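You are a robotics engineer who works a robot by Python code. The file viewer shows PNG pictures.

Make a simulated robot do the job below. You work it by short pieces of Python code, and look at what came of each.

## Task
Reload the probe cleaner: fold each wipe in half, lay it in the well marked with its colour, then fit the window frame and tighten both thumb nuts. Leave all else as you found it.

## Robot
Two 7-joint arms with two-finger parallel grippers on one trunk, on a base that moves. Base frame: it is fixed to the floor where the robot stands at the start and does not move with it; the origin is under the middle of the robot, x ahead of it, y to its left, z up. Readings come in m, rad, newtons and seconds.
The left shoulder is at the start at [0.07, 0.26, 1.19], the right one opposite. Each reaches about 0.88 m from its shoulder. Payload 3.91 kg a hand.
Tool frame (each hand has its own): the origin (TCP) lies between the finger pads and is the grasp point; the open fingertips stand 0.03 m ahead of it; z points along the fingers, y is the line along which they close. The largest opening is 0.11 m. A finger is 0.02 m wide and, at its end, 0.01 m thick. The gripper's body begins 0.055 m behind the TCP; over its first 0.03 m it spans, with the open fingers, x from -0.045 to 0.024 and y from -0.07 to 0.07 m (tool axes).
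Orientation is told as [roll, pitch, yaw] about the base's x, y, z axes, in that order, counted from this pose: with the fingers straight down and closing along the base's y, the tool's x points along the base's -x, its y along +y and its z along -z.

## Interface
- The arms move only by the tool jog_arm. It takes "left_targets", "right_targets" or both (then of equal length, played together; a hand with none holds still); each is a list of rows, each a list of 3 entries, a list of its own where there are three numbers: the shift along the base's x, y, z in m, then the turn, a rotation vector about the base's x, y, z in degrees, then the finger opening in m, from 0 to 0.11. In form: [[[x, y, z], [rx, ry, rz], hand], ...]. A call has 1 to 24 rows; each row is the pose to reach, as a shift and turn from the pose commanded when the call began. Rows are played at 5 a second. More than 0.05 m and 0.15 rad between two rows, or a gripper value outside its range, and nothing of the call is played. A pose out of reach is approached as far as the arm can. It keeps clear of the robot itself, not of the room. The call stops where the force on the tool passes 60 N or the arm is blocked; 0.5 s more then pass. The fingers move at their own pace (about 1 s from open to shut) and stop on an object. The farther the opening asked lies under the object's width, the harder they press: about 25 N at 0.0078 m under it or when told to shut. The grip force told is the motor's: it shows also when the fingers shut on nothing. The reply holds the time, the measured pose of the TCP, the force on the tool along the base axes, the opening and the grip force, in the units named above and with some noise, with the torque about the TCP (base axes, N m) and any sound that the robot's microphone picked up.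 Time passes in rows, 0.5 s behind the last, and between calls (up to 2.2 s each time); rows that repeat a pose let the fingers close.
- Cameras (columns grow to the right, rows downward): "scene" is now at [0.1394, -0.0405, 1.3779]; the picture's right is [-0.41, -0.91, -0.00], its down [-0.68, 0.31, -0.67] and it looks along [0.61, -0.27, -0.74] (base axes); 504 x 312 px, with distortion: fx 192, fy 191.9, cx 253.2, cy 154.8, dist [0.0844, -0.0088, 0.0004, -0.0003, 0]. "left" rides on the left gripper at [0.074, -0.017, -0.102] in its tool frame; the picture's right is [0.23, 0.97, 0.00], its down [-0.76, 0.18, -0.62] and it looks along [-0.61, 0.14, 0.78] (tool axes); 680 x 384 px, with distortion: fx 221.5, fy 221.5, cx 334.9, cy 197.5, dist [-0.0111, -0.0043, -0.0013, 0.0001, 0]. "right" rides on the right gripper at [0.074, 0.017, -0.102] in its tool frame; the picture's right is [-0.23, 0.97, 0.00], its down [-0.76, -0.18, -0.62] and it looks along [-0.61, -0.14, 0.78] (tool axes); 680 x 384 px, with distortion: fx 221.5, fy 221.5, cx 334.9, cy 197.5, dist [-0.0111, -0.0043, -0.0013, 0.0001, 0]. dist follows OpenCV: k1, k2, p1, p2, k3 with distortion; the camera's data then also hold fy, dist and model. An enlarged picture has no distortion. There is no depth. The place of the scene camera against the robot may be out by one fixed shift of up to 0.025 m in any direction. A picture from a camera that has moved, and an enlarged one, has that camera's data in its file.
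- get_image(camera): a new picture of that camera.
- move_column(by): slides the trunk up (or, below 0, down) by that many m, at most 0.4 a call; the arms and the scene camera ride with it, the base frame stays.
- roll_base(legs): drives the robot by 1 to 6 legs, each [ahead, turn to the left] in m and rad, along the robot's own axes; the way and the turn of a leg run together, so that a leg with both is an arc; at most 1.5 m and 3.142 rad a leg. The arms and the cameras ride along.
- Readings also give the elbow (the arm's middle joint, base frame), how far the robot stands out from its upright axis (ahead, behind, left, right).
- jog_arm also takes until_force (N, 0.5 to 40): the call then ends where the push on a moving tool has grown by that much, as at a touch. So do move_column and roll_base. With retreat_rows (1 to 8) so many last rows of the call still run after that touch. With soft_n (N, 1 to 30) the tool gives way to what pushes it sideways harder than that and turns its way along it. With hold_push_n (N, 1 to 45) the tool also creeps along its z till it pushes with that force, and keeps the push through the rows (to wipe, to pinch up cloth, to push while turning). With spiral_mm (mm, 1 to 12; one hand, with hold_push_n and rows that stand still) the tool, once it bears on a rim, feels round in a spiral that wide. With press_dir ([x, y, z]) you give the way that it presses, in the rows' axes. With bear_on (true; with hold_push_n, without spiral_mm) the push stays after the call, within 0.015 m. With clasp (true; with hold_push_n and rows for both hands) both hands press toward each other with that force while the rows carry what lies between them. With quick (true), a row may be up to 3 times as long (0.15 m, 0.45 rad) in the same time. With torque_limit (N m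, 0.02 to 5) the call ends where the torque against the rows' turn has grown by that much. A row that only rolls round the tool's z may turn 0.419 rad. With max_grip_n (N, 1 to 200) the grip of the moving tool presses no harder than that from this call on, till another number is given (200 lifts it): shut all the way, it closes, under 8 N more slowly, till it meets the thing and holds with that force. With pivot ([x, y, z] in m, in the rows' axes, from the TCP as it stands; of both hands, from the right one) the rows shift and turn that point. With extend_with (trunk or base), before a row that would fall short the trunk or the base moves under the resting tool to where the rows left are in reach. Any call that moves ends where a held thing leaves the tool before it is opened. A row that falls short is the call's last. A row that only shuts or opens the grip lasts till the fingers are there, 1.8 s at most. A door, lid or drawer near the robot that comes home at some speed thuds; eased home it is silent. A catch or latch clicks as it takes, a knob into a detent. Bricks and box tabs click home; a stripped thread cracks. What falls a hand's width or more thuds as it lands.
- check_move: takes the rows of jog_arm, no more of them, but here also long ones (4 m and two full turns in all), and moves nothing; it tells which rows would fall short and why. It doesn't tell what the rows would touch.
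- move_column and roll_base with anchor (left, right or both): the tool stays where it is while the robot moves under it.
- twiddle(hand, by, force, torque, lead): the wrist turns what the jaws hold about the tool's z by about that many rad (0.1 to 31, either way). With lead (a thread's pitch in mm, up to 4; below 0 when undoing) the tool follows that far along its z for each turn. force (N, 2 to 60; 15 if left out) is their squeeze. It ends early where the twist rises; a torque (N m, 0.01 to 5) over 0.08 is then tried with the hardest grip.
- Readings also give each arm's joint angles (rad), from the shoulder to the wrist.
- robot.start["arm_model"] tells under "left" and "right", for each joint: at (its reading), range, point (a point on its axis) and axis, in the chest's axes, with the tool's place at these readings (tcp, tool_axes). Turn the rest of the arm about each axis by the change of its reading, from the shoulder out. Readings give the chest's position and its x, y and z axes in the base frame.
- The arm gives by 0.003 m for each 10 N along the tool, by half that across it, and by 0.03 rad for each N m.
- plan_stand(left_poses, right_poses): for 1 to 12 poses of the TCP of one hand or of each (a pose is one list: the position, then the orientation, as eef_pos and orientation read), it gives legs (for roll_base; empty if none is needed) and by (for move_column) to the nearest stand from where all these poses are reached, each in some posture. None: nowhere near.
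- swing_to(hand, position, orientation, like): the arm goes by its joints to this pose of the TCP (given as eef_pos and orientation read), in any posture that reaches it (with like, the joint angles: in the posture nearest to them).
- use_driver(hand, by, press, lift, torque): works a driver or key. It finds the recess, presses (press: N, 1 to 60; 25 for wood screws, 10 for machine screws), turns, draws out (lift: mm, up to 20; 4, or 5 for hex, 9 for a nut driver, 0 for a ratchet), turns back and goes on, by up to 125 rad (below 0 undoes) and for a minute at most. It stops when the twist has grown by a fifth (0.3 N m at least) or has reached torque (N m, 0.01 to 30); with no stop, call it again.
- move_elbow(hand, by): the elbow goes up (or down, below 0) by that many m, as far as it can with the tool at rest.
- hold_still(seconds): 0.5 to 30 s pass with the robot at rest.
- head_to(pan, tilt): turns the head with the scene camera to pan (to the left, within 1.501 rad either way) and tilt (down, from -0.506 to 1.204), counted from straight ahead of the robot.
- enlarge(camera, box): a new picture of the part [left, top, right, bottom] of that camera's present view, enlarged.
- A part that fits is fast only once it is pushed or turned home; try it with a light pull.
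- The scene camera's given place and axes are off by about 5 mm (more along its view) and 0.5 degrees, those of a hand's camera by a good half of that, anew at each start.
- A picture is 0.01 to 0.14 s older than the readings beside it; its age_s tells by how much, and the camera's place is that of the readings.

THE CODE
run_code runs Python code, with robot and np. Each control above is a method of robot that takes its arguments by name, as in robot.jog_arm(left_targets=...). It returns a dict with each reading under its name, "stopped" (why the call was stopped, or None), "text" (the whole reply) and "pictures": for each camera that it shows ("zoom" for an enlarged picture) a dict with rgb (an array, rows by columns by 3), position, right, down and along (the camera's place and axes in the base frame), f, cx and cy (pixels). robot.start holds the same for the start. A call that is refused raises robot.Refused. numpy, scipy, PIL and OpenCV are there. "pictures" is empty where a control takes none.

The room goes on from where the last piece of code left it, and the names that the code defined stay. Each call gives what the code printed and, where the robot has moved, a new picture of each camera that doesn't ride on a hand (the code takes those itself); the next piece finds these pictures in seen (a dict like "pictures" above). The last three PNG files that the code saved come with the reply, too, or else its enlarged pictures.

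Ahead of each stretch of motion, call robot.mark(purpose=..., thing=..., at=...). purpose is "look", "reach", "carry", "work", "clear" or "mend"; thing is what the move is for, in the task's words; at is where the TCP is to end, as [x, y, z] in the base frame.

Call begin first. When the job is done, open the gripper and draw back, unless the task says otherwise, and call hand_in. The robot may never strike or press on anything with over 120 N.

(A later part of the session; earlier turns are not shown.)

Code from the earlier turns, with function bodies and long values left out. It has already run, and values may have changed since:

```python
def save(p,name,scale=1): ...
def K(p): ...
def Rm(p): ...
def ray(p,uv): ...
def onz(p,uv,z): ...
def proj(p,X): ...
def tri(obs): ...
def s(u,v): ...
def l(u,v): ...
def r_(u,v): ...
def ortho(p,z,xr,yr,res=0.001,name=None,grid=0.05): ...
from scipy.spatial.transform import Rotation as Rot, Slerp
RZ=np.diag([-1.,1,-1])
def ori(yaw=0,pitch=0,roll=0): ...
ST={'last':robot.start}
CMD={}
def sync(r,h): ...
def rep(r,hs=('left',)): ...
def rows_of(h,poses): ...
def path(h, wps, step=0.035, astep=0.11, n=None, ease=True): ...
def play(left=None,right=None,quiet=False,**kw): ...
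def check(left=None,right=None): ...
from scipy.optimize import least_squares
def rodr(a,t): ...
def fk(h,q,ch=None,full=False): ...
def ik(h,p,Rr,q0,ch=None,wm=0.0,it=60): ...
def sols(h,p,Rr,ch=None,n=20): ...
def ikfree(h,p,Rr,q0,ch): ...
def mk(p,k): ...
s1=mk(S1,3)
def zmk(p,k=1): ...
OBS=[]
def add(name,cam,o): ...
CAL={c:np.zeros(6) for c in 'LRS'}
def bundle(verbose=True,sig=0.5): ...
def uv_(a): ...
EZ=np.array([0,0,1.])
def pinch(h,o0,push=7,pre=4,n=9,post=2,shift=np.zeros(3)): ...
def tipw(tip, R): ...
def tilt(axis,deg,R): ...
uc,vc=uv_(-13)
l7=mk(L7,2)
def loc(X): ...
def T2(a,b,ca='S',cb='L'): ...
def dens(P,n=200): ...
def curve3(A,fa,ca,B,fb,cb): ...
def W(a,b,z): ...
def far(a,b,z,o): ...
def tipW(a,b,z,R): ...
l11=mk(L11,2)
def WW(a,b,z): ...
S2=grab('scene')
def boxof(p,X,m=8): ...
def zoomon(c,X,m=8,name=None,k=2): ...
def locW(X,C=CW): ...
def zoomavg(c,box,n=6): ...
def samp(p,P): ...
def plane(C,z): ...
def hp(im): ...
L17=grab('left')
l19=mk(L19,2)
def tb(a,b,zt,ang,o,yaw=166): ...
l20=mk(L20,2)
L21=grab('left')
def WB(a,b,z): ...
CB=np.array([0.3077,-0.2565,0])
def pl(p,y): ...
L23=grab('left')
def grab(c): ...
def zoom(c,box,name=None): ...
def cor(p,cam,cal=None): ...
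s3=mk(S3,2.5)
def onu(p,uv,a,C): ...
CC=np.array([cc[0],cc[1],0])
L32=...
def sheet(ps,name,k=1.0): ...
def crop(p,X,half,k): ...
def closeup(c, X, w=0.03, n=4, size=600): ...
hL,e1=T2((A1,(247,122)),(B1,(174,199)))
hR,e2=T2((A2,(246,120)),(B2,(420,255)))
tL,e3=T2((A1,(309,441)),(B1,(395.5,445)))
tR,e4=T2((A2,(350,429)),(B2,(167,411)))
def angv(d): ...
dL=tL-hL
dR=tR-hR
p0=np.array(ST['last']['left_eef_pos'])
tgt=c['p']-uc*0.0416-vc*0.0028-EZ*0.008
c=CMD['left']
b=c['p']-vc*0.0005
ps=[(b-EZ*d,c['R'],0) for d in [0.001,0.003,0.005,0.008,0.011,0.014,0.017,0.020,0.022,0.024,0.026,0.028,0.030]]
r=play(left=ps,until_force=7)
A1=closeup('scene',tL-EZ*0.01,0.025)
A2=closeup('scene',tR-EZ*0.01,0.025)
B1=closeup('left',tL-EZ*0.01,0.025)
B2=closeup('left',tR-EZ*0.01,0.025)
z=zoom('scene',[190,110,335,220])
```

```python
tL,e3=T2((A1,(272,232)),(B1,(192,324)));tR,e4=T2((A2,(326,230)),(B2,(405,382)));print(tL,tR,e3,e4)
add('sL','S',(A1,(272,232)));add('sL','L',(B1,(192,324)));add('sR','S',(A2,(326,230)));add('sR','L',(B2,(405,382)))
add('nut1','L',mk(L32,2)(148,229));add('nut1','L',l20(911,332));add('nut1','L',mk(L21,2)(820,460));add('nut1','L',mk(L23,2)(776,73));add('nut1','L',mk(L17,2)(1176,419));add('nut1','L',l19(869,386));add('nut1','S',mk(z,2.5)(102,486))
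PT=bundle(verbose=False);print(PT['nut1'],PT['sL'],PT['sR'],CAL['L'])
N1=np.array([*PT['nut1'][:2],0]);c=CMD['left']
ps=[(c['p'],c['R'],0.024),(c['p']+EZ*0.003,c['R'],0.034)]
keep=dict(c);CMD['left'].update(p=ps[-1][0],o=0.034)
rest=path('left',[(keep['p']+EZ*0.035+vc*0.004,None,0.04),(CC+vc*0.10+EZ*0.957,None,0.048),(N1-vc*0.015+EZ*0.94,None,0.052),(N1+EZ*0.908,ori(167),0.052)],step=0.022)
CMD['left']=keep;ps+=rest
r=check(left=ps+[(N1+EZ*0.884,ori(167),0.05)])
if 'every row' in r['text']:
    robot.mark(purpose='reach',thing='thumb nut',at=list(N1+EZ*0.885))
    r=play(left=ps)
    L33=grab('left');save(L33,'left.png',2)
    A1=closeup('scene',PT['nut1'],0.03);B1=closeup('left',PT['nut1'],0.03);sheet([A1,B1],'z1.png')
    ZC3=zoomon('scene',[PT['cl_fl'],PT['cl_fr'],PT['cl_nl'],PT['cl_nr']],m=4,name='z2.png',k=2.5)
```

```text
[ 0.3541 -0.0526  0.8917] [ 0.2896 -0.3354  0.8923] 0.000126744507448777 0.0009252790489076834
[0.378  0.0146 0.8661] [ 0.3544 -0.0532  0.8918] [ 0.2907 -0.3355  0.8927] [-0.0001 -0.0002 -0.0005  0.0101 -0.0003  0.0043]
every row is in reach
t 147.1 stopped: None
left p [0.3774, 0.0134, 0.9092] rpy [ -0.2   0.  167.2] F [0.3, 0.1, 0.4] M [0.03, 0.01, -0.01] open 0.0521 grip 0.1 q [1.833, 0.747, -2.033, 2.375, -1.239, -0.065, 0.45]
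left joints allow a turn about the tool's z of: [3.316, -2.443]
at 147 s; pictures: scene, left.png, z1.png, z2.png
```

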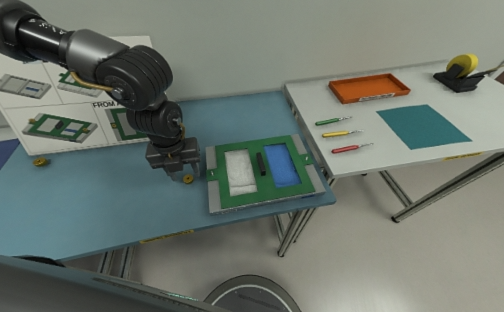

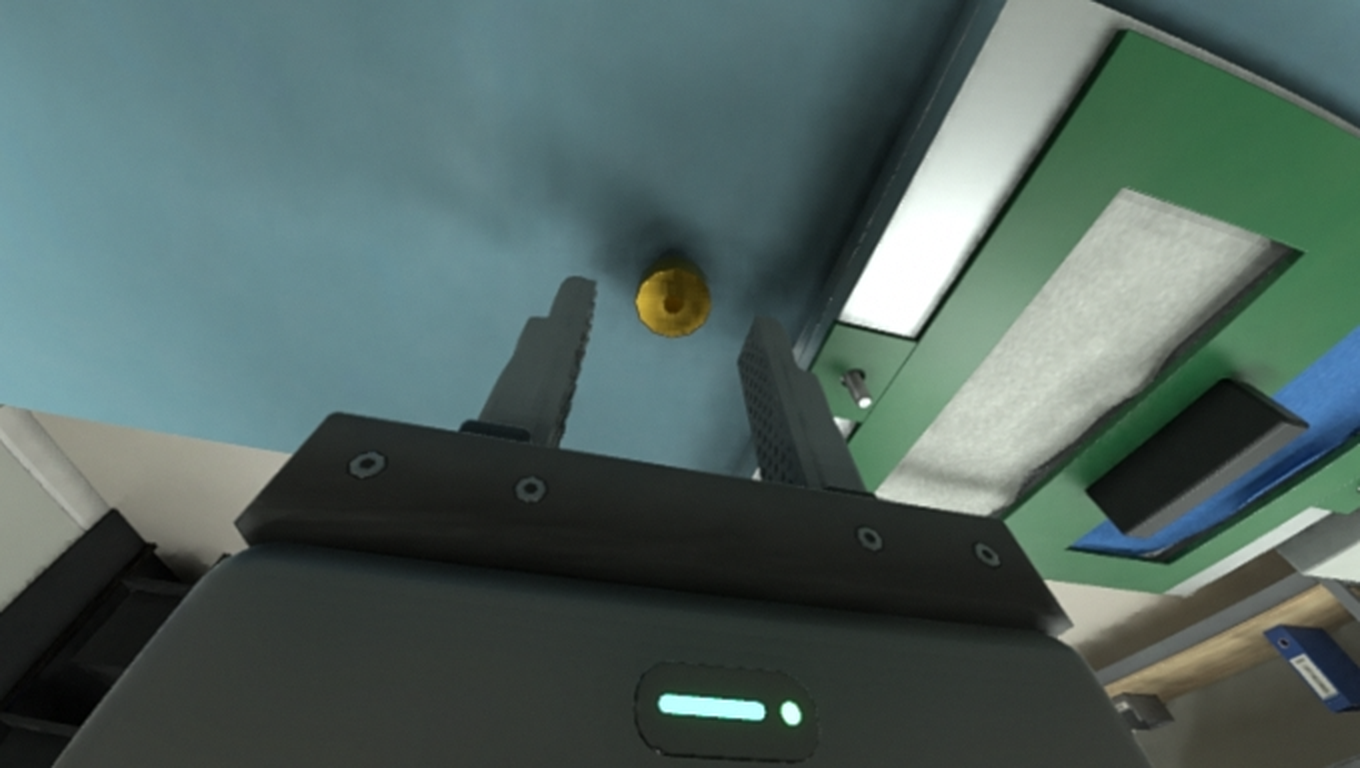

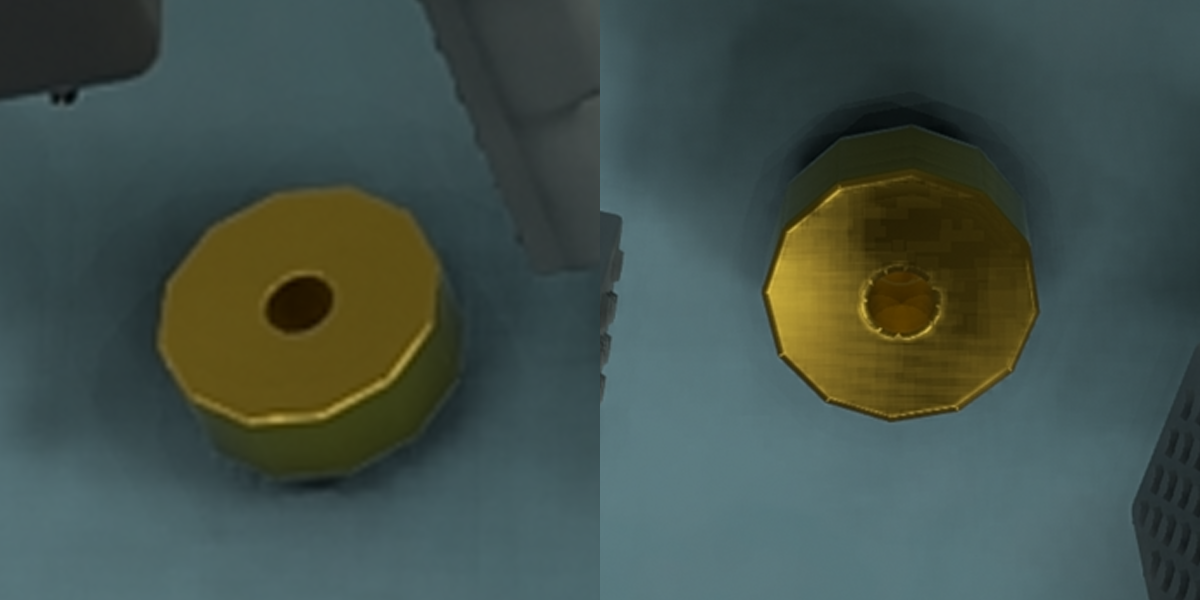

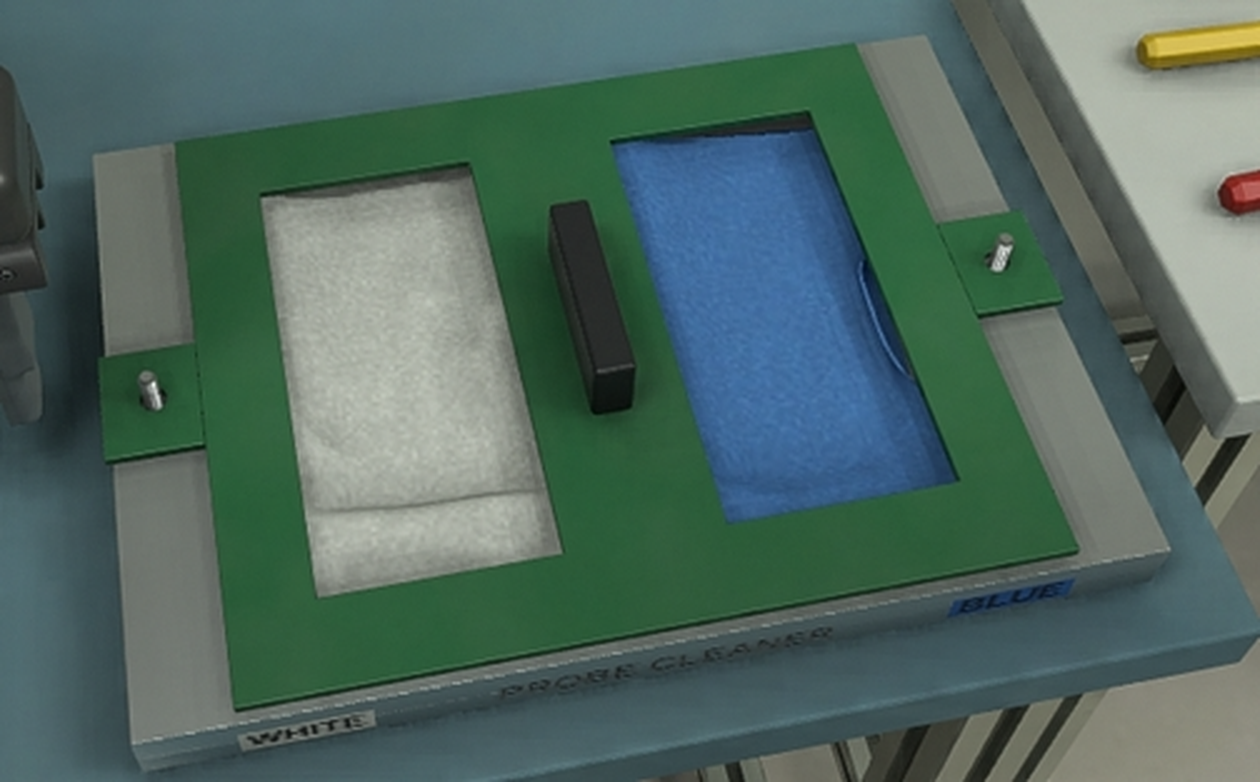

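```python
X,e=T2((A1,(300,302)),(B1,(302,302)));print('nut top',X,e)
Vx=onz(cor(B1,'L'),[(165,293),(180,354),(228,402),(291,420),(358,409),(411,370),(438,310),(428,246),(311,171),(239,184)],X[2])
def fitc(V):
    f=lambda x:np.linalg.norm(V[:,:2]-x[:2],axis=1)-x[2]
    x=least_squares(f,np.r_[V[:,:2].mean(0),0.014]).x
    a=np.arctan2(V[:,1]-x[1],V[:,0]-x[0]);ph=np.degrees(np.angle(np.mean(np.exp(12j*a))))/12
    return x,ph
x,ph=fitc(Vx);print(x,ph,'TCP',r['left_eef_pos'],CMD['left']['p'])
print('bottom vertex z',[onu(cor(B1,'L'),(311,125),(Vx[8]-CB)@uc,CB)])
cands=[ph+15+30*k+90 for k in range(-3,8)];yw=min(cands,key=lambda y:abs(y-167));print(yw)
```

```text
nut top [0.3778 0.0146 0.8661] 0.0001517360848864064
[0.3778 0.0145 0.0138] -3.314954343140798 TCP [0.3774, 0.0134, 0.9092] [0.378  0.0146 0.908 ]
bottom vertex z [array([0.3915, 0.0137, 0.8549])]
161.6850456568592
at 147 s; pictures: none, as the robot has not moved
```

```python
N1=np.array([0.378,0.0146,0]);Rn=ori(161.7)
robot.mark(purpose='reach',thing='thumb nut',at=list(N1+EZ*0.8845))
ps=path('left',[(N1+EZ*0.895,Rn,0.044),(N1+EZ*0.8848,Rn,0.038)],n=6)
ps+=[(N1+EZ*0.8848,Rn,0.03),(N1+EZ*0.8848,Rn,0.019)]
r=play(left=ps)
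B1=closeup('left',N1+EZ*0.866,0.03);A1=closeup('scene',N1+EZ*0.866,0.03);sheet([A1,B1],'z1.png')
```

```text
t 149.8 stopped: None
left p [0.3791, 0.0158, 0.8853] rpy [ -0.2   0.1 162. ] F [-1.6, 0.5, 0.4] M [0.04, 0.01, 0.0] open 0.0267 grip 25.2 q [1.763, 0.745, -2.047, 2.342, -1.227, -0.133, 0.326]
left joints allow a turn about the tool's z of: [3.316, -2.618]
at 150 s; pictures: scene, z1.png
```

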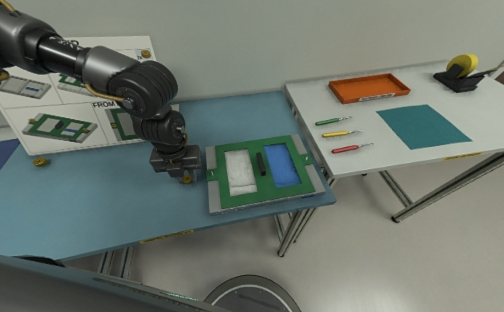

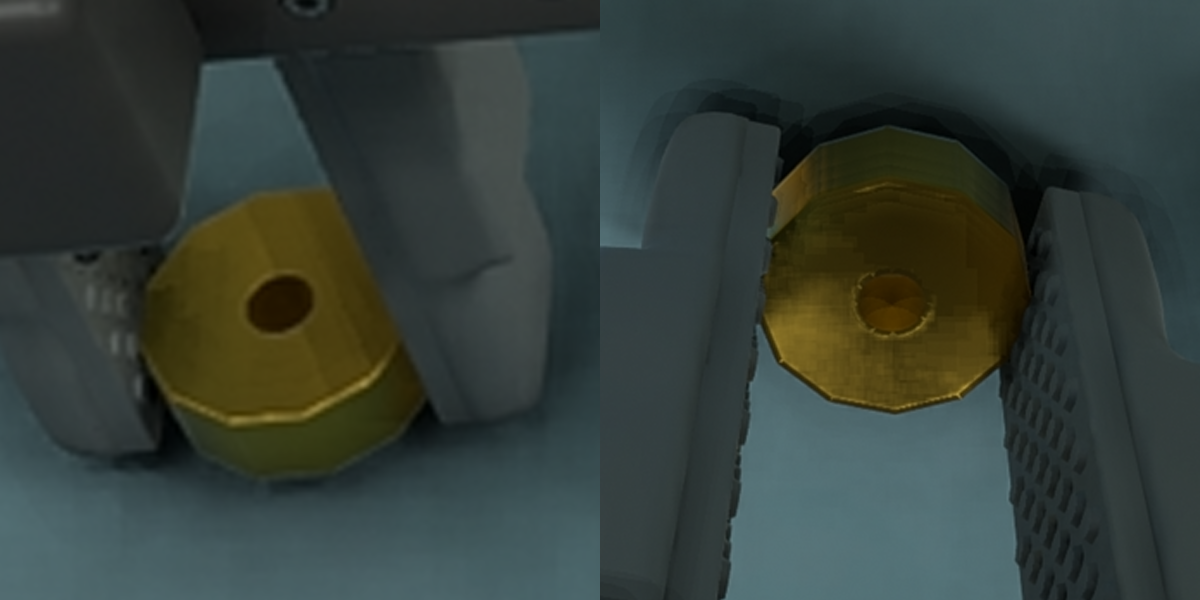

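```python
def toolframe(p,cam='L'):
    # tool pose that belongs to a hand-camera picture (from its nominal mounting)
    Rc=np.array([[0.23,0.97,0.0],[-0.76,0.18,-0.62],[-0.61,0.14,0.78]])
    return None
r=ST['last'];Rt=Rot.from_euler('xyz',r['left_orientation']).as_matrix()@RZ
# exact mounting from the start picture
R_t0=Rot.from_euler('xyz',robot.start['left_orientation']).as_matrix()@RZ
CAMT=np.array([0.074,-0.017,-0.102])
def nut_in_tool(B,uv,ztool):
    q=cor(B,'L');d=ray(q,uv)[0]
    Rc=Rm(B)   # rows: camera axes in base
    Rtool=Rc.T@RCT   # base <- tool
    o=CAMT+Rtool.T@(q['position']-np.array(B['position']));dt=Rtool.T@d
    return o+dt*(ztool-o[2])/dt[2]
a_=np.array([0.0,0.0,0.03])
al=np.array([-0.6063,0.1416,0.7825]);ri=np.array([0.2274,0.9738,0.0]);ri-=al*(ri@al)/(al@al);al/=np.linalg.norm(al);ri/=np.linalg.norm(ri);RCT=np.array([ri,np.cross(al,ri),al])
print(RCT,(Rm(B1)@Rt).round(4),Rt.T@(np.array(B1['position'])-r['left_eef_pos']))
zt=r['left_eef_pos'][2]-0.866
print(zt,nut_in_tool(B1,(294,303),zt))
X,e=T2((A1,(281,304)),(B1,(294,303)));print(X,e)
print('finger tip corners',nut_in_tool(B1,(180,127),0.03),nut_in_tool(B1,(448,188),0.03))
```

```text
[[ 0.2274  0.9738 -0.    ]
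 [-0.762   0.1779 -0.6226]
 [-0.6063  0.1416  0.7825]] [[ 0.2271  0.9738  0.0008]
 [-0.761   0.1779 -0.6239]
 [-0.6078  0.1411  0.7815]] [ 0.0734 -0.0166 -0.1011]
0.019299999999999984 [-0.0009  0.0009  0.0193]
[0.3779 0.0158 0.8665] 0.0005936906570562961
finger tip corners [ 0.0101 -0.0135  0.03  ] [0.0098 0.0147 0.03  ]
at 150 s; pictures: none, as the robot has not moved
```

```python
def toolx(R): return R.apply([-1,0,0])
SL=np.array([0.3542,-0.0530,0]);NX=-0.0009
Rs=ori(268)
tg=SL-toolx(Rs)*NX
ps=path('left',[(N1+EZ*0.905,ori(175),0.019),(N1*0.75+tg*0.25+EZ*0.938,ori(210),0.019),(tg+EZ*0.938,ori(258),0.019),(tg+EZ*0.932,Rs,0.019)],n=18)
r=check(left=ps)
if 'every row' in r['text']:
    robot.mark(purpose='carry',thing='thumb nut',at=list(tg+EZ*0.932))
    r=play(left=ps)
    B1=closeup('left',SL+EZ*0.9,0.03);A1=closeup('scene',SL+EZ*0.9,0.03);sheet([A1,B1],'z1.png')
    for q,c_ in[(A1,'S'),(B1,'L')]: print(proj(cor(q,c_),[SL+EZ*0.892,SL+EZ*0.877,SL+EZ*(r['left_eef_pos'][2]-0.0193)]))
```

```text
every row is in reach
t 153.8 stopped: None
left p [0.3557, -0.0526, 0.9317] rpy [ -0.1   0.2 -92. ] F [0.4, -0.2, 0.7] M [0.01, -0.01, 0.02] open 0.0264 grip 24.1 q [1.873, 0.548, -1.981, 2.293, -1.218, 0.035, 2.337]
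left joints allow a turn about the tool's z of: [5.236, -0.524]
[[313.031  344.041 ]
 [336.6799 423.9676]
 [279.1972 229.6924]]
[[301.0787 261.2645]
 [302.8895 196.2435]
 [298.1428 366.6905]]
at 154 s; pictures: scene, z1.png
```

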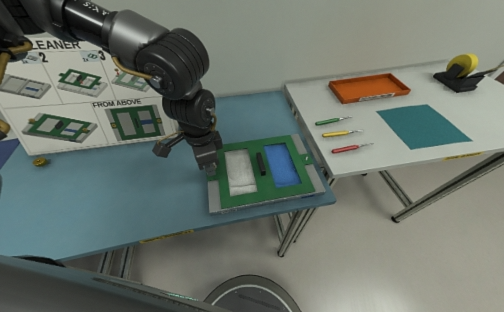

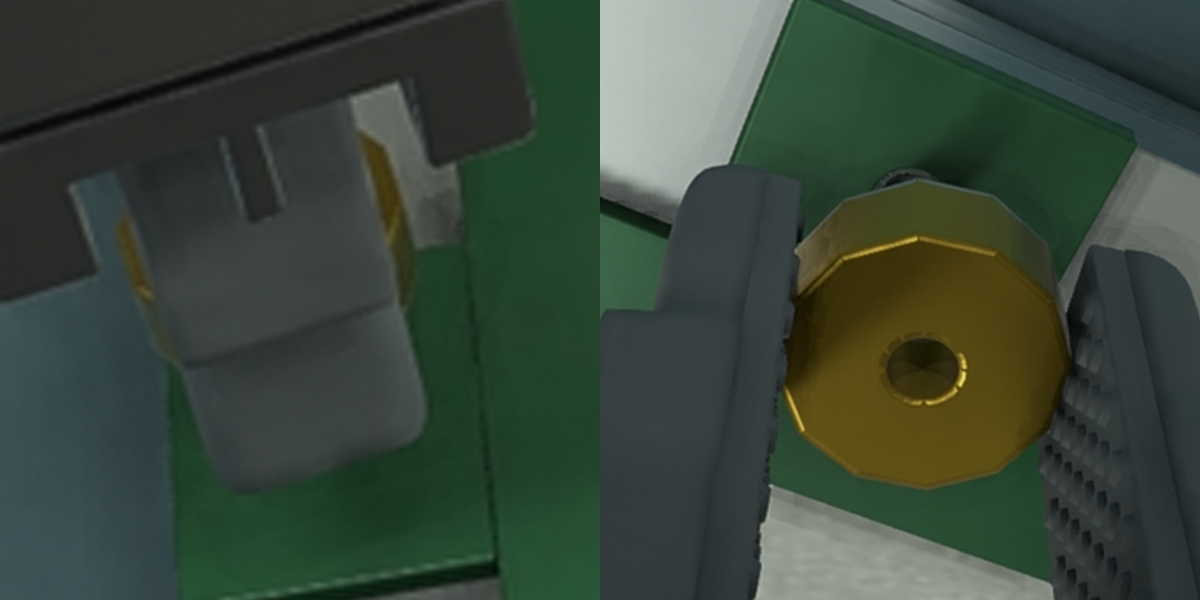

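```python
q=cor(B1,'L');ztop=r['left_eef_pos'][2]-0.0193
Xn=onz(q,(324,369),ztop)[0];print('nut',Xn,nut_in_tool(B1,(324,369),0.0193))
oa=[o for o in OBS if o[0]=='sL'][-2:];qa=cor(oa[0][2],'S');qb=cor(oa[1][2],'L')
Xc,e=T2((oa[0][2],(113,553)),(oa[1][2],(224,438)));Xd,e2=T2((oa[0][2],(456,105)),(oa[1][2],(456,62)));print('tab corners',Xc,Xd,e,e2,(Xc-tL)@uc,(Xc-tL)@vc,(Xd-tL)@uc,(Xd-tL)@vc)
zf_=(Xc[2]+Xd[2])/2
print('old scene corners',[((x-tL)@uc,(x-tL)@vc) for x in onz(qa,[(88,163),(456,105),(494,487),(113,553)],zf_)])
for x in onz(q,[(534,133),(200,1),(134,160),(490,275),(305,170)],zf_): print(round((x-SL)@uc,4),round((x-SL)@vc,4))
print('nut rel',(Xn-SL)@uc,(Xn-SL)@vc)
```

```text
nut [ 0.3566 -0.0528  0.9124] [-0.0009  0.0007  0.0193]
tab corners [ 0.339  -0.0324  0.8774] [ 0.3703 -0.0718  0.8769] 3.767631541592998e-05 0.00018822843456640188 -0.01921563892406173 0.016318972556264334 0.020162350977192014 -0.014971818068186447
old scene corners [(np.float64(0.020084587640667353), np.float64(0.016506254998074055)), (np.float64(0.020101340011074498), np.float64(-0.014847678151843907)), (np.float64(-0.018740489139363707), np.float64(-0.014835714586012936)), (np.float64(-0.019057838096182434), np.float64(0.016332704579430108))]
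0.0197 0.0173
-0.0185 0.0155
-0.0187 -0.0037
0.0237 0.0
-0.0011 0.003
nut rel 0.002318261671275736 0.000766903435785011
at 154 s; pictures: none, as the robot has not moved
```

```python
c=CMD['left'];b=c['p']-uc*0.0017
robot.mark(purpose='carry',thing='thumb nut',at=list(b-EZ*0.007))
r=play(left=[(b-EZ*0.001,c['R'],0.019),(b-EZ*0.002,c['R'],0.019),(b-EZ*0.0025,c['R'],0.019)])
def nutrel(S,zoff=0.0193,nt=np.array([-0.0009,0.0007])):
    r=ST['last'];Rt=Rot.from_euler('xyz',r['left_orientation']).as_matrix()@RZ
    X=np.array(r['left_eef_pos'])+Rt@np.r_[nt,zoff];return np.array([(X-S)@uc,(X-S)@vc,X[2]])
print(nutrel(SL))
B1=closeup('left',SL+EZ*0.9,0.03);sheet([B1],'z1.png')
print(proj(cor(B1,'L'),[SL+uc*0.0201+vc*0.0165+EZ*zf_,SL+EZ*(r['left_eef_pos'][2]-0.0193)]))
```

```text
t 154.7 stopped: None
left p [0.3528, -0.0508, 0.9299] rpy [ -0.1   0.2 -92. ] F [-0.7, 0.4, -0.5] M [-0.02, -0.01, 0.01] open 0.0264 grip 24.3 q [1.866, 0.545, -1.981, 2.3, -1.216, 0.024, 2.344]
left joints allow a turn about the tool's z of: [5.236, -0.524]
[-0.001   0.0011  0.9106]
[[530.9926 138.6751]
 [300.0525 357.5455]]
at 155 s; pictures: scene, z1.png
```

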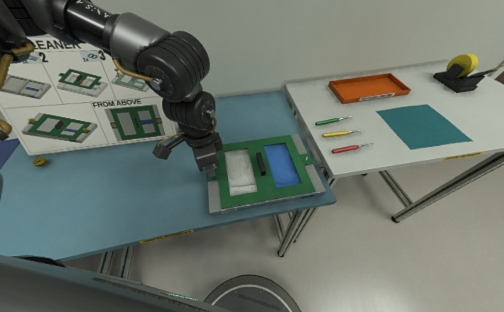

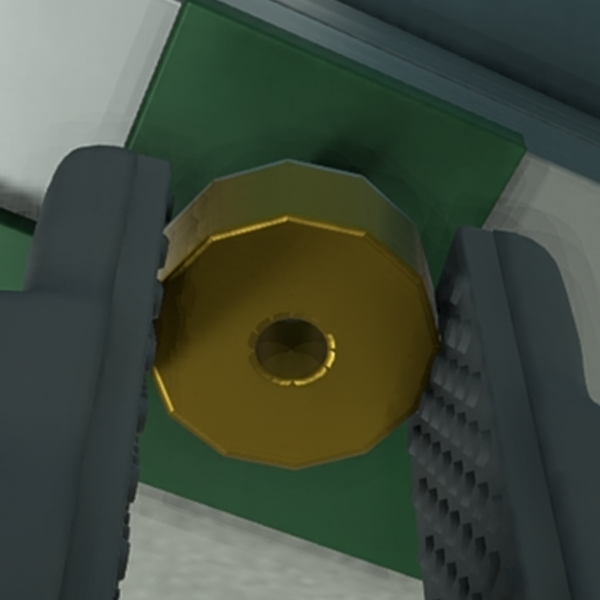

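```python
c=CMD['left'];b=c['p']-vc*0.0009+uc*0.0002
ps=[(b-EZ*d,c['R'],0.019) for d in [0.0005,0.001,0.002,0.003,0.004,0.005,0.006,0.007,0.008,0.009,0.010,0.011,0.012]]
r=play(left=ps,until_force=4)
print(nutrel(SL))
B1=closeup('left',SL+EZ*0.9,0.03);A1=closeup('scene',SL+EZ*0.9,0.03);sheet([A1,B1],'z1.png')
print(proj(cor(B1,'L'),[SL+uc*0.0201+vc*0.0165+EZ*zf_,SL+EZ*(r['left_eef_pos'][2]-0.0193)]))
```

```text
t 158.3 stopped: stopped in row 13 (left hand): the force on the tool changed by as much as was asked; the commanded pose now lies on the row's line, as far along as the tool got
left p [0.3551, -0.0532, 0.9178] rpy [  0.    0.1 -92. ] F [2.4, -0.5, -0.1] M [-0.03, -0.1, 0.0] open 0.0264 grip 24.4 q [1.833, 0.536, -1.991, 2.285, -1.213, -0.01, 2.335]
left joints allow a turn about the tool's z of: [5.236, -0.524] | stopped in row 13 (left hand): the force on the tool changed by as much as was asked; the commanded pose now lies on the row's line, as far along as the tool got
[ 0.0018 -0.0007  0.8985]
[[529.9373 134.4884]
 [300.0489 291.8694]]
at 158 s; pictures: scene, z1.png
```

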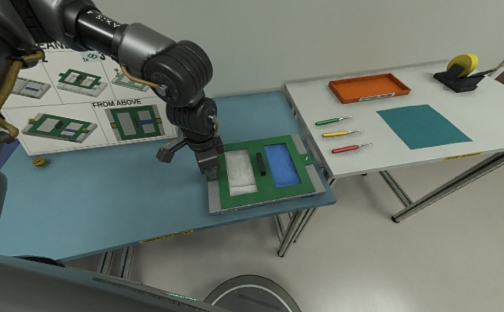

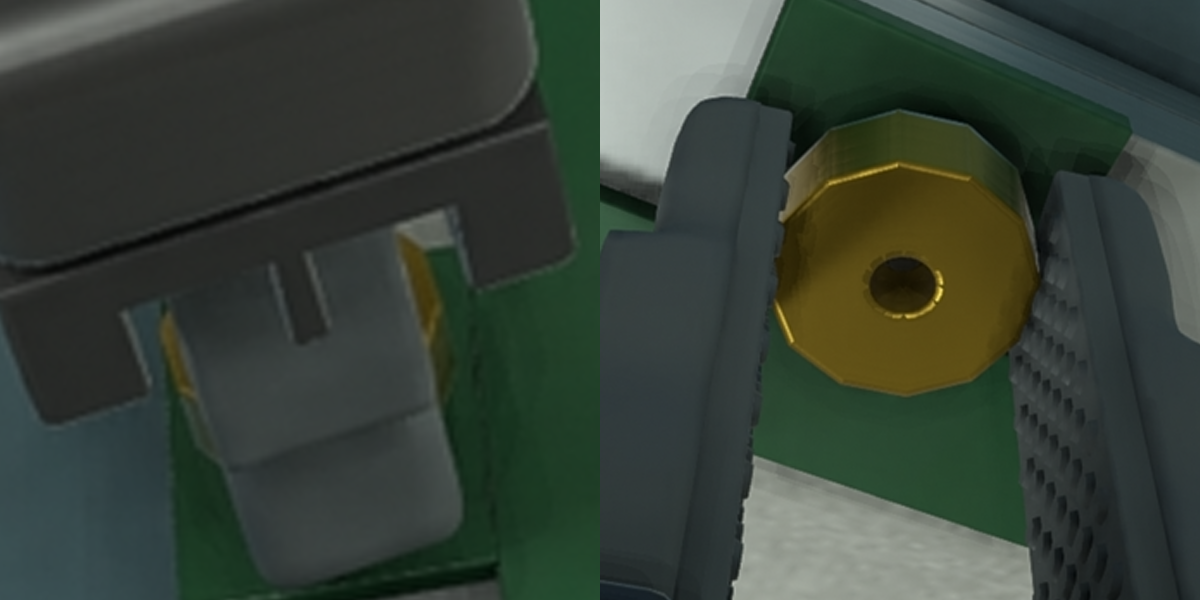

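```python
def spin(total,n,o,off,pre=2,dz=0.0,**kw):
    # turn clockwise (seen from above) about the point TCP+off
    rows=[[[0,0,0],[0,0,0],o]]*pre
    for i in range(1,n+1):
        a=-total*i/n;sh=off-rodr(EZ,a)@off+EZ*dz*i/n
        rows.append([list(map(float,sh)),[0,0,float(np.degrees(a))],o])
    r=robot.jog_arm(left_targets=rows,**kw);ST['last']=r;sync(r,'left');CMD['left']['o']=o;rep(r);return r
robot.mark(purpose='work',thing='thumb nut',at=list(SL+EZ*0.916))
r=spin(4.9,14,0.019,toolx(Rs)*NX,pre=3,hold_push_n=4,torque_limit=0.25)
print(nutrel(SL))
B1=closeup('left',SL+EZ*0.89,0.03);A1=closeup('scene',SL+EZ*0.89,0.03);sheet([A1,B1],'z1.png')
```

```text
t 162.2 stopped: None
left p [0.3532, -0.0542, 0.9153] rpy [ -0.1   0.1 -12.4] F [3.3, -1.2, 4.1] M [0.08, 0.05, 0.06] open 0.0264 grip 25.3 q [1.752, 0.56, -1.873, 2.283, -1.314, -0.016, -2.56]
left joints allow a turn about the tool's z of: [0.349, -5.585]
[ 0.0001 -0.0007  0.896 ]
at 162 s; pictures: scene, z1.png
```

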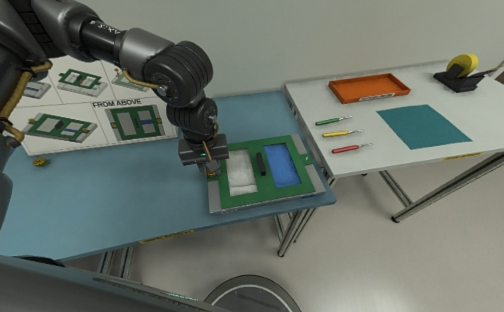

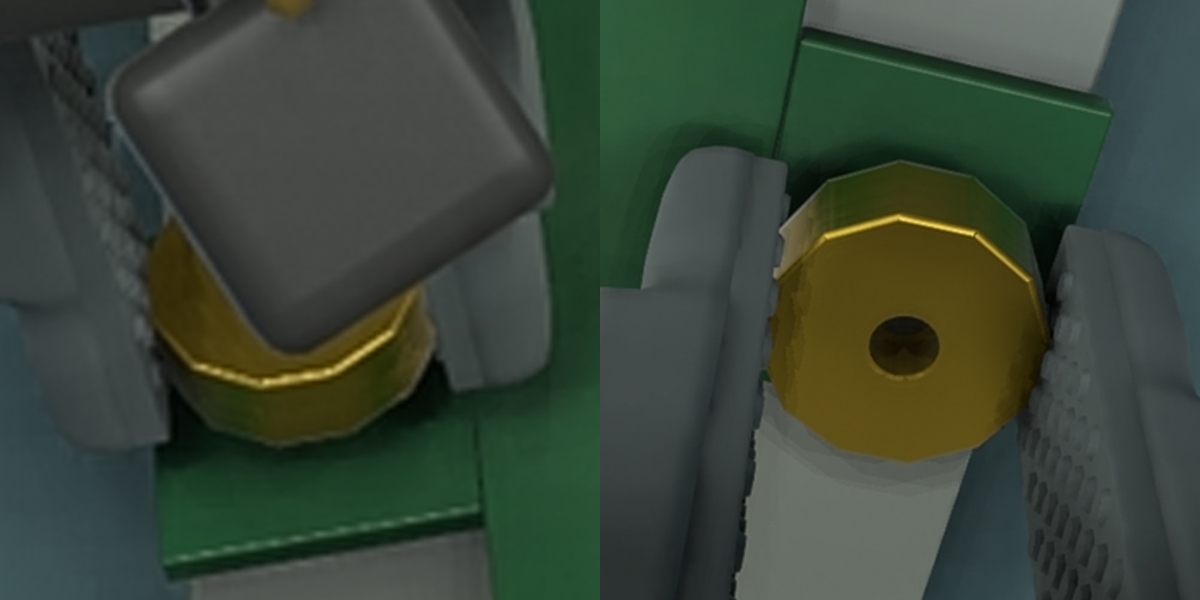

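```python
c=CMD['left']
robot.mark(purpose='work',thing='thumb nut',at=list(SL+EZ*0.912))
r=play(left=[(c['p']+EZ*0.0006,c['R'],0.035),(c['p']+np.array([0.0013,0.0002,0.0012]),c['R'],0.035)])
r=robot.twiddle(hand='left',by=31,force=15,torque=0.5,lead=1.0);ST['last']=r;sync(r,'left');CMD['left']['o']=r['left_opening'];rep(r)
B1=closeup('left',SL+EZ*0.885,0.03);A1=closeup('scene',SL+EZ*0.885,0.03);sheet([A1,B1],'z1.png')
```

```text
t 163.7 stopped: None
left p [0.3526, -0.0536, 0.9165] rpy [  0.1   0.1 -12.5] F [0.5, 0.0, -0.3] M [-0.02, -0.01, 0.02] open 0.0356 grip 0.1 q [1.794, 0.55, -1.941, 2.281, -1.255, -0.016, -2.566]
left joints allow a turn about the tool's z of: [0.349, -5.585]
t 227.5 stopped: it turns too hard, or the strokes slip, at about 0.38 N m
left p [0.354, -0.0556, 0.9102] rpy [  0.1  -0.8 143. ] F [-0.2, 0.3, 0.2] M [0.01, 0.02, 0.04] open 0.0419 grip 0.0 q [1.604, 0.585, -1.681, 2.258, -1.48, -0.024, 0.124]
fingers rolled: 22.218 | strokes: 11 | stopped: it turns too hard, or the strokes slip, at about 0.38 N m
at 228 s; pictures: scene, z1.png
```

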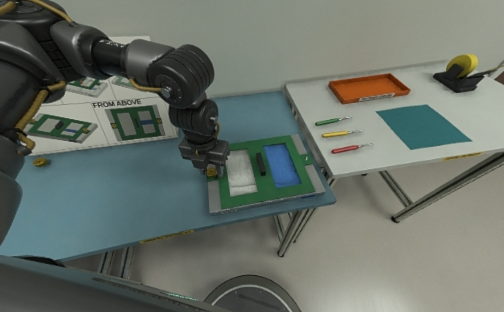

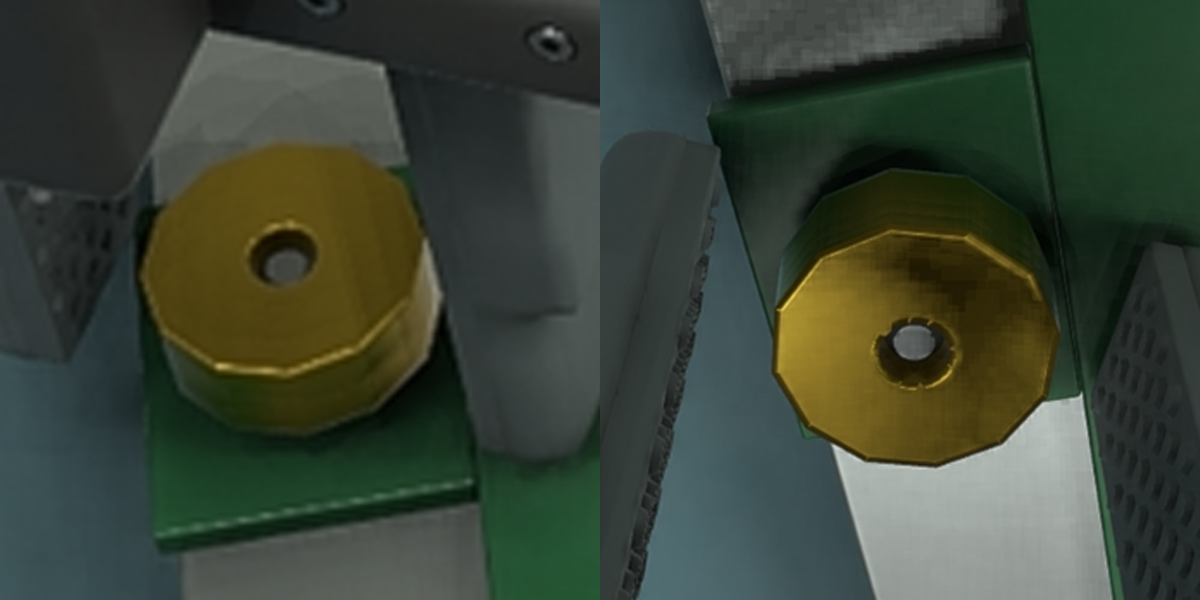

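```python
Xt,e=T2((A1,(283,255)),(B1,(315,353)));Xs,e2=T2((A1,(286,266)),(B1,(314,342)));print('nut top',Xt,e,'stud tip',Xs,e2)
Xc,e=T2((A1,(474,478)),(B1,(482,395)));print('tab corner',Xc,e)
# height of the nut's side from a vertex pair
def side(q,cam,top,bot,ztop):
    q=cor(q,cam);T=onz(q,top,ztop)[0];zs=np.arange(0.008,0.022,0.0001)
    d=[np.linalg.norm(proj(q,T-EZ*h)[0]-bot) for h in zs];return zs[int(np.argmin(d))],min(d)
print(side(B1,'L',(303,230),(296,168),Xt[2]),side(A1,'S',(280,375),(303,436),Xt[2]))
print(r['text'])
save(closeup('scene',SL+EZ*0.88,0.022,n=8,size=900),'z1.png')
ZC4=zoomon('scene',[PT['cl_fl'],PT['cl_fr'],PT['cl_nl'],PT['cl_nr']],m=4,name='z2.png',k=2.5)
```

```text
nut top [ 0.3534 -0.0534  0.894 ] 0.0008297395743493293 stud tip [ 0.3534 -0.0534  0.8921] 0.0007901863795463526
tab corner [ 0.3314 -0.0638  0.8783] 0.000905192803872727
(np.float64(0.012099999999999975), np.float64(8.041499257182677)) (np.float64(0.01139999999999998), np.float64(4.037247930417038))
time_s: 227.5
left_eef_pos: [0.354, -0.0556, 0.9102]
left_orientation: [0.002, -0.014, 2.495]
left_force: [-0.2, 0.3, 0.2]
left_mean force: [0.07, 0.64, 0.26]
left_moment: [0.01, 0.02, 0.04]
left_opening: 0.0419
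left_gripper_force: 0.0
left_joint angles: [1.604, 0.585, -1.681, 2.258, -1.48, -0.024, 0.124]
left_elbow: [0.4999, 0.1312, 1.1991]
right_eef_pos: [-0.0293, -0.5974, 1.0751]
right_orientation: [0.0, 0.0, -0.673]
right_force: [0.1, -0.7, 0.3]
right_mean force: [-0.03, -0.17, 0.2]
right_moment: [-0.01, 0.04, 0.03]
right_opening: 0.1097
right_gripper_force: 0.0
right_joint angles: [-0.51, 2.281, 0.447, 1.962, -1.154, 0.487, 2.405]
right_elbow: [-0.2548, -0.5275, 1.4023]
trunk travel left (down, up): [-0.702, 0.238]
robot x, y, heading: [-0.0928, 0.0338, -0.668]
stands out: [0.506, 0.284, 0.509, 0.623]
chest position: [-0.0926, 0.0317, 1.1925]
chest axes: [[0.7836, -0.6213, -0.0002], [0.6213, 0.7836, 0.0001], [0.0001, -0.0002, 1.0]]
head pan, tilt: [0.25, 0.902]
fingers rolled: 22.218
strokes: 11
stopped: it turns too hard, or the strokes slip, at about 0.38 N m
at 228 s; pictures: z1.png, z2.png
```

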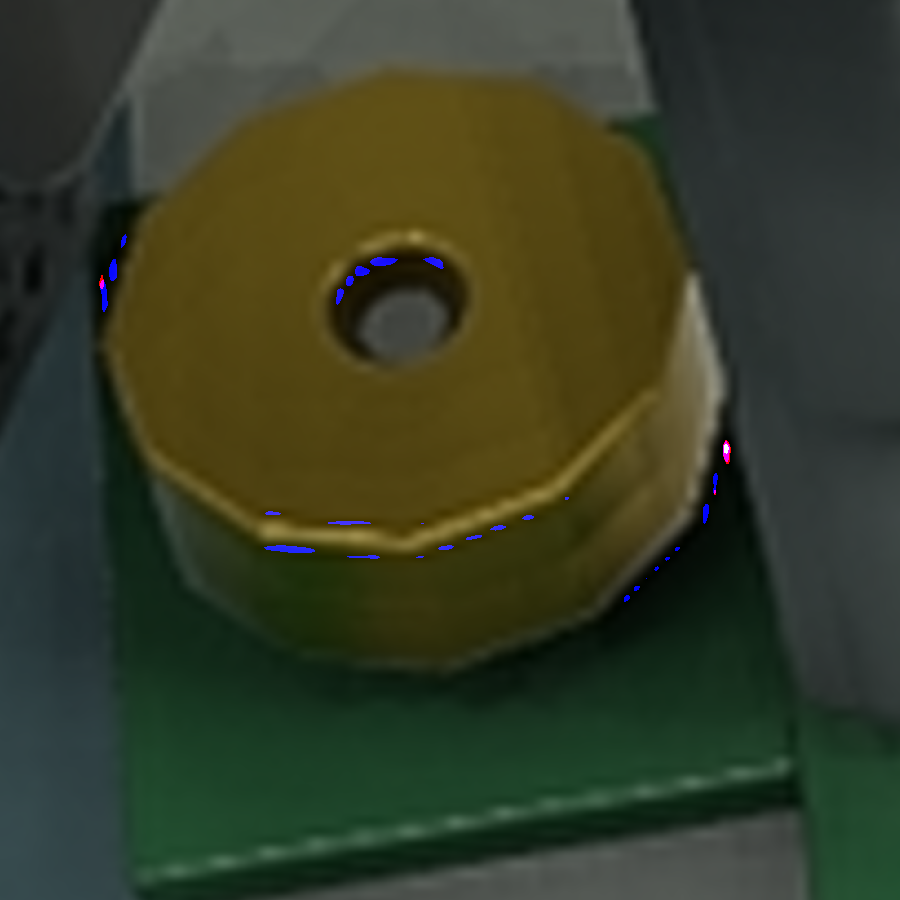

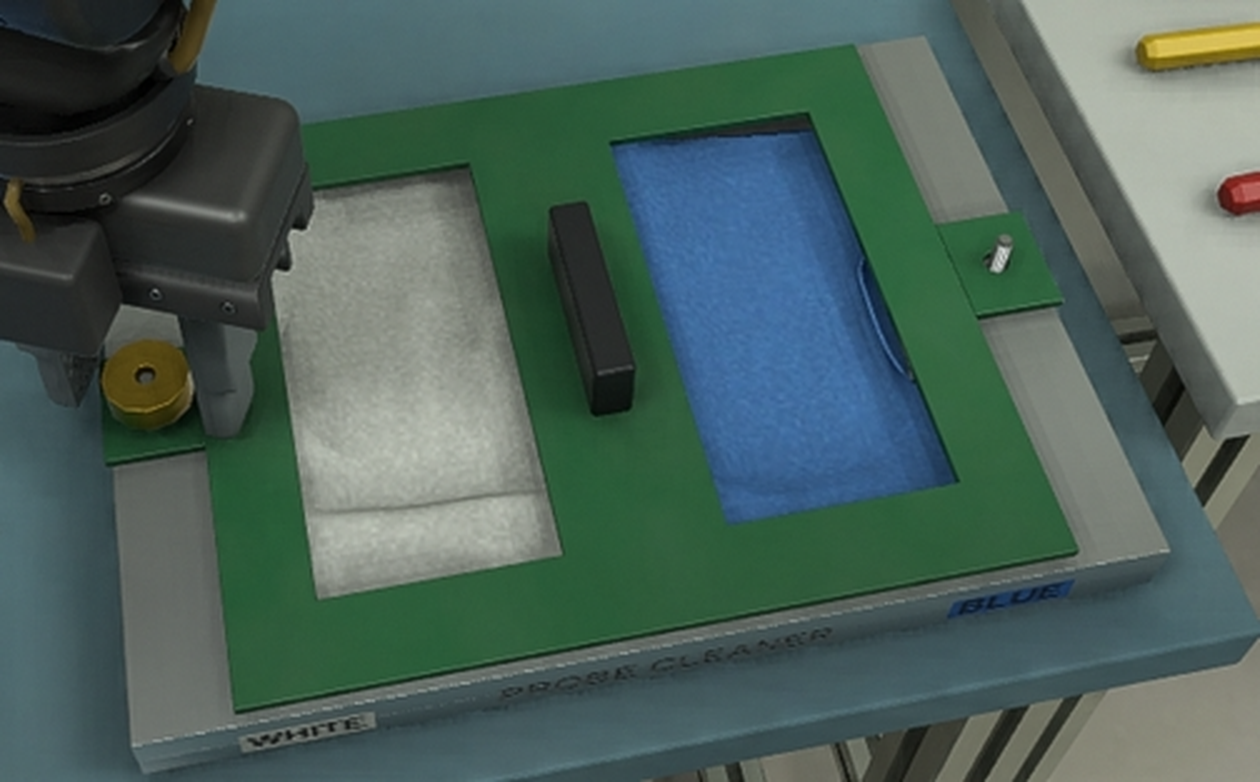

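```python
Vx=onz(cor(B1,'L'),[(303,230),(370,235),(432,275),(459,335),(450,394),(404,441),(337,465),(267,459),(207,420),(173,365),(180,305),(228,255)],Xt[2])
x,ph=fitc(Vx);print(x,ph)
yw=min([ph+15+30*k+90 for k in range(-3,8)],key=lambda y:abs(y-150));print(yw)
SLc=np.array([x[0],x[1],0]);Rg=ori(yw);pg=SLc+EZ*0.9125
robot.mark(purpose='work',thing='thumb nut',at=list(pg))
ps=path('left',[(pg,Rg,0.036)],n=3)+[(pg,Rg,0.03),(pg,Rg,0.0)]
r=play(left=ps)
Ba=closeup('left',SL+EZ*0.89,0.025);Aa=closeup('scene',SL+EZ*0.89,0.025)
r=spin(0.42,14,0.0,np.zeros(3),pre=0,torque_limit=0.42)
Bb=closeup('left',SL+EZ*0.89,0.025);Ab=closeup('scene',SL+EZ*0.89,0.025)
sheet([Aa,Ab],'z1.png');sheet([Ba,Bb],'z2.png')
```

```text
[ 0.3531 -0.0544  0.0136] 14.227371483401605
149.2273714834016
t 229.4 stopped: None
left p [0.3534, -0.0536, 0.9124] rpy [ -0.1  -0.1 148.8] F [0.2, 0.6, 1.7] M [0.06, -0.15, -0.02] open 0.0264 grip 25.0 q [1.66, 0.576, -1.752, 2.278, -1.422, -0.028, 0.248]
left joints allow a turn about the tool's z of: [3.142, -2.618]
t 233.3 stopped: None
left p [0.3539, -0.0534, 0.9125] rpy [  0.1   0.2 124.9] F [-1.2, -2.2, -0.6] M [-0.05, 0.0, 0.01] open 0.0269 grip 24.4 q [1.805, 0.545, -1.969, 2.283, -1.23, -0.028, -0.169]
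left joints allow a turn about the tool's z of: [2.793, -3.142]
at 233 s; pictures: scene, z1.png, z2.png
```

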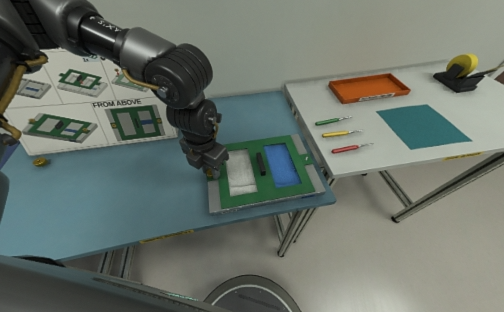

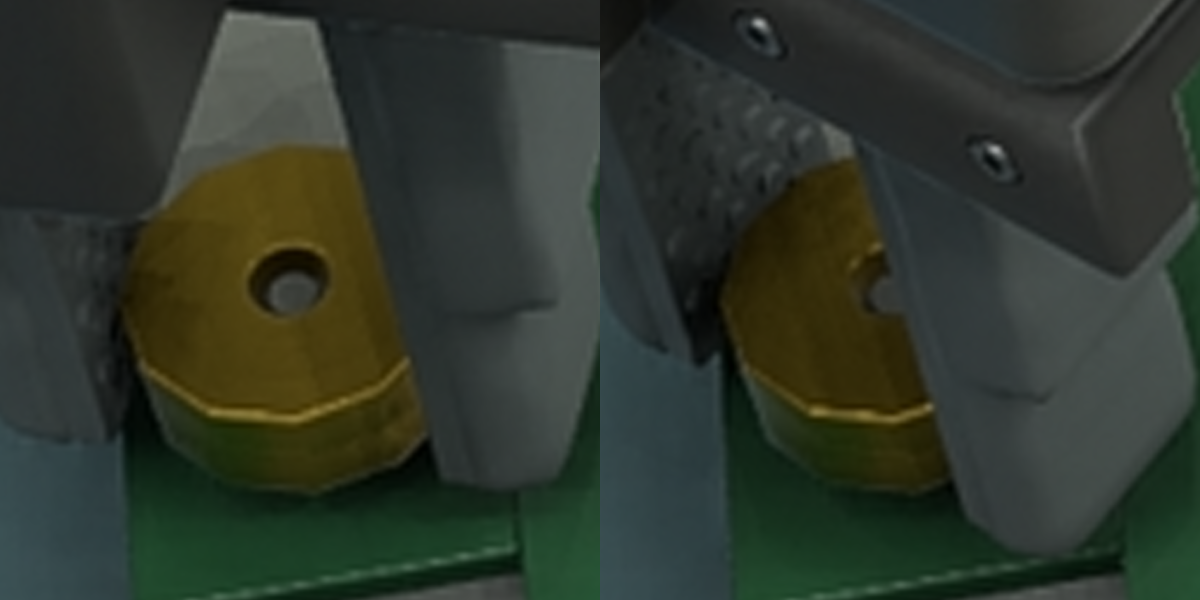

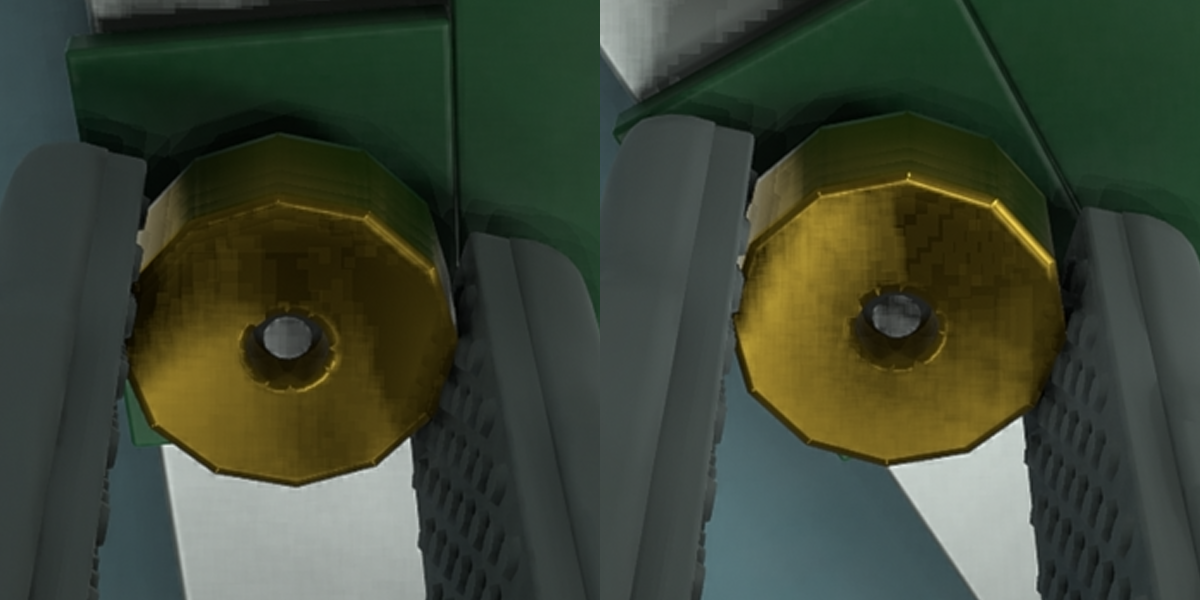

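```python
s2=mk(S2,2.5)
def TT(obs): return tri([(cor(o[0],c_),o[1]) for c_,o in obs])
bl,_=TT([('L',l7(219,354)),('L',l11(424,306)),('S',s1(562,406)),('S',s2(147,357)),('S',s3(72,389))])
br,_2=TT([('S',s1(859,518)),('S',s2(507,340)),('S',s3(445,343)),('L',mk(L23,2)(459,28))])
tr,_3=TT([('S',s1(950,238)),('S',s2(457,58)),('S',s3(372,88)),('S',s(472,213))])
print(bl,br,tr,np.round(_,4),np.round(_2,4),np.round(_3,4))
e1=(bl-br)/np.linalg.norm(bl-br);n=np.cross(e1,tr-br);n/=np.linalg.norm(n);n*=-np.sign(n[0]);print(e1,n,'nut dist',(PT['nut2']-bl)@n)
N2=np.array([*PT['nut2'][:2],0]);print(N2)
for y in [287,302,317,332,347]:
    Rt=ori(y).as_matrix()@RZ
    pts=[[sx,sy,-0.055] for sx in(-0.045,0.024) for sy in(-0.07,0.07)]+[[sx,sy,0.03] for sx in(-0.01,0.01) for sy in(-0.04,0.04)]+[[0.1,-0.017,-0.09]]
    print(y,min((N2+EZ*0.885+Rt@np.array(p)-bl)@n for p in pts).round(3))
Z34=closeup('scene',PT['nut2'],0.04);sheet([Z34],'z1.png')
```

```text
[0.662  0.4218 0.8547] [0.5688 0.0115 0.8551] [ 0.7086 -0.0204  1.1173] [0.0012 0.0007 0.002  0.0019 0.0009] [0.0017 0.0006 0.0015 0.001 ] [0.0001 0.0002 0.     0.0003]
[ 0.2215  0.9752 -0.0011] [-0.8555  0.1949  0.4798] nut dist 0.03816727425545101
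[0.6151 0.3857 0.    ]
287 -0.002
302 0.002
317 0.008
332 0.016
347 0.024
at 233 s; pictures: z1.png
```

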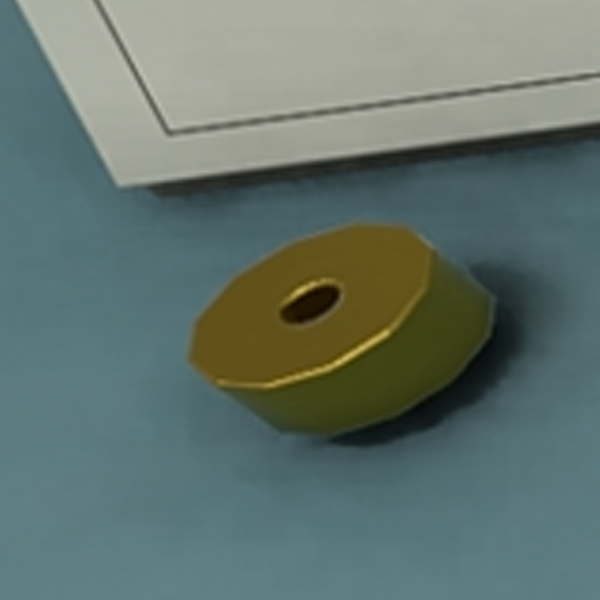

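```python
c=CMD['left'];p0=c['p'].copy()
pre=[(p0,c['R'],0.038),(p0+EZ*0.003,c['R'],0.046)]
keep=dict(c);CMD['left'].update(p=pre[-1][0],o=0.046)
pp=path('left',[(p0+EZ*0.035+[0.003,0.004,0],None,0.05),([0.45,0.15,0.975],None,0.05),([0.575,0.375,0.962],None,0.05)],n=22)
CMD['left']=keep
yaws=125+np.cumsum(np.r_[3,6,np.full(18,8.4),7,5])
ps=pre+[(p,ori(y),o) for (p,_,o),y in zip(pp,yaws)]
print(yaws[-1],max(np.linalg.norm(ps[i+1][0]-ps[i][0]) for i in range(len(ps)-1)))
r=check(left=ps)
if 'every row' in r['text']:
    robot.mark(purpose='reach',thing='thumb nut',at=list(N2+EZ*0.885))
    r=play(left=ps)
    ps=path('left',[([0.598,0.385,0.94],ori(330),0.048),(N2+EZ*0.909,ori(347),0.046)],n=9)
    r2=check(left=ps+[(N2+EZ*0.884,ori(347),0.04)])
    if 'every row' in r2['text']:
        r=play(left=ps)
        save(grab('left'),'left.png',2)
        B1=closeup('left',N2+EZ*0.866,0.03);A1=closeup('scene',N2+EZ*0.866,0.03);sheet([A1,B1],'z1.png')
```

```text
297.20000000000005 0.03388859956799617
left hand would fall short: row 16, 17, 18, 19, 20, 21, 22, 23, 24 (row 16: joint 3, 5 at its end (1 is at the shoulder); short by 0.018 m and 0.105 rad; another posture of the arm reaches the last pose; with extend_with the robot looks for a place from which the rows are in reach)
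at 233 s; pictures: scene
```

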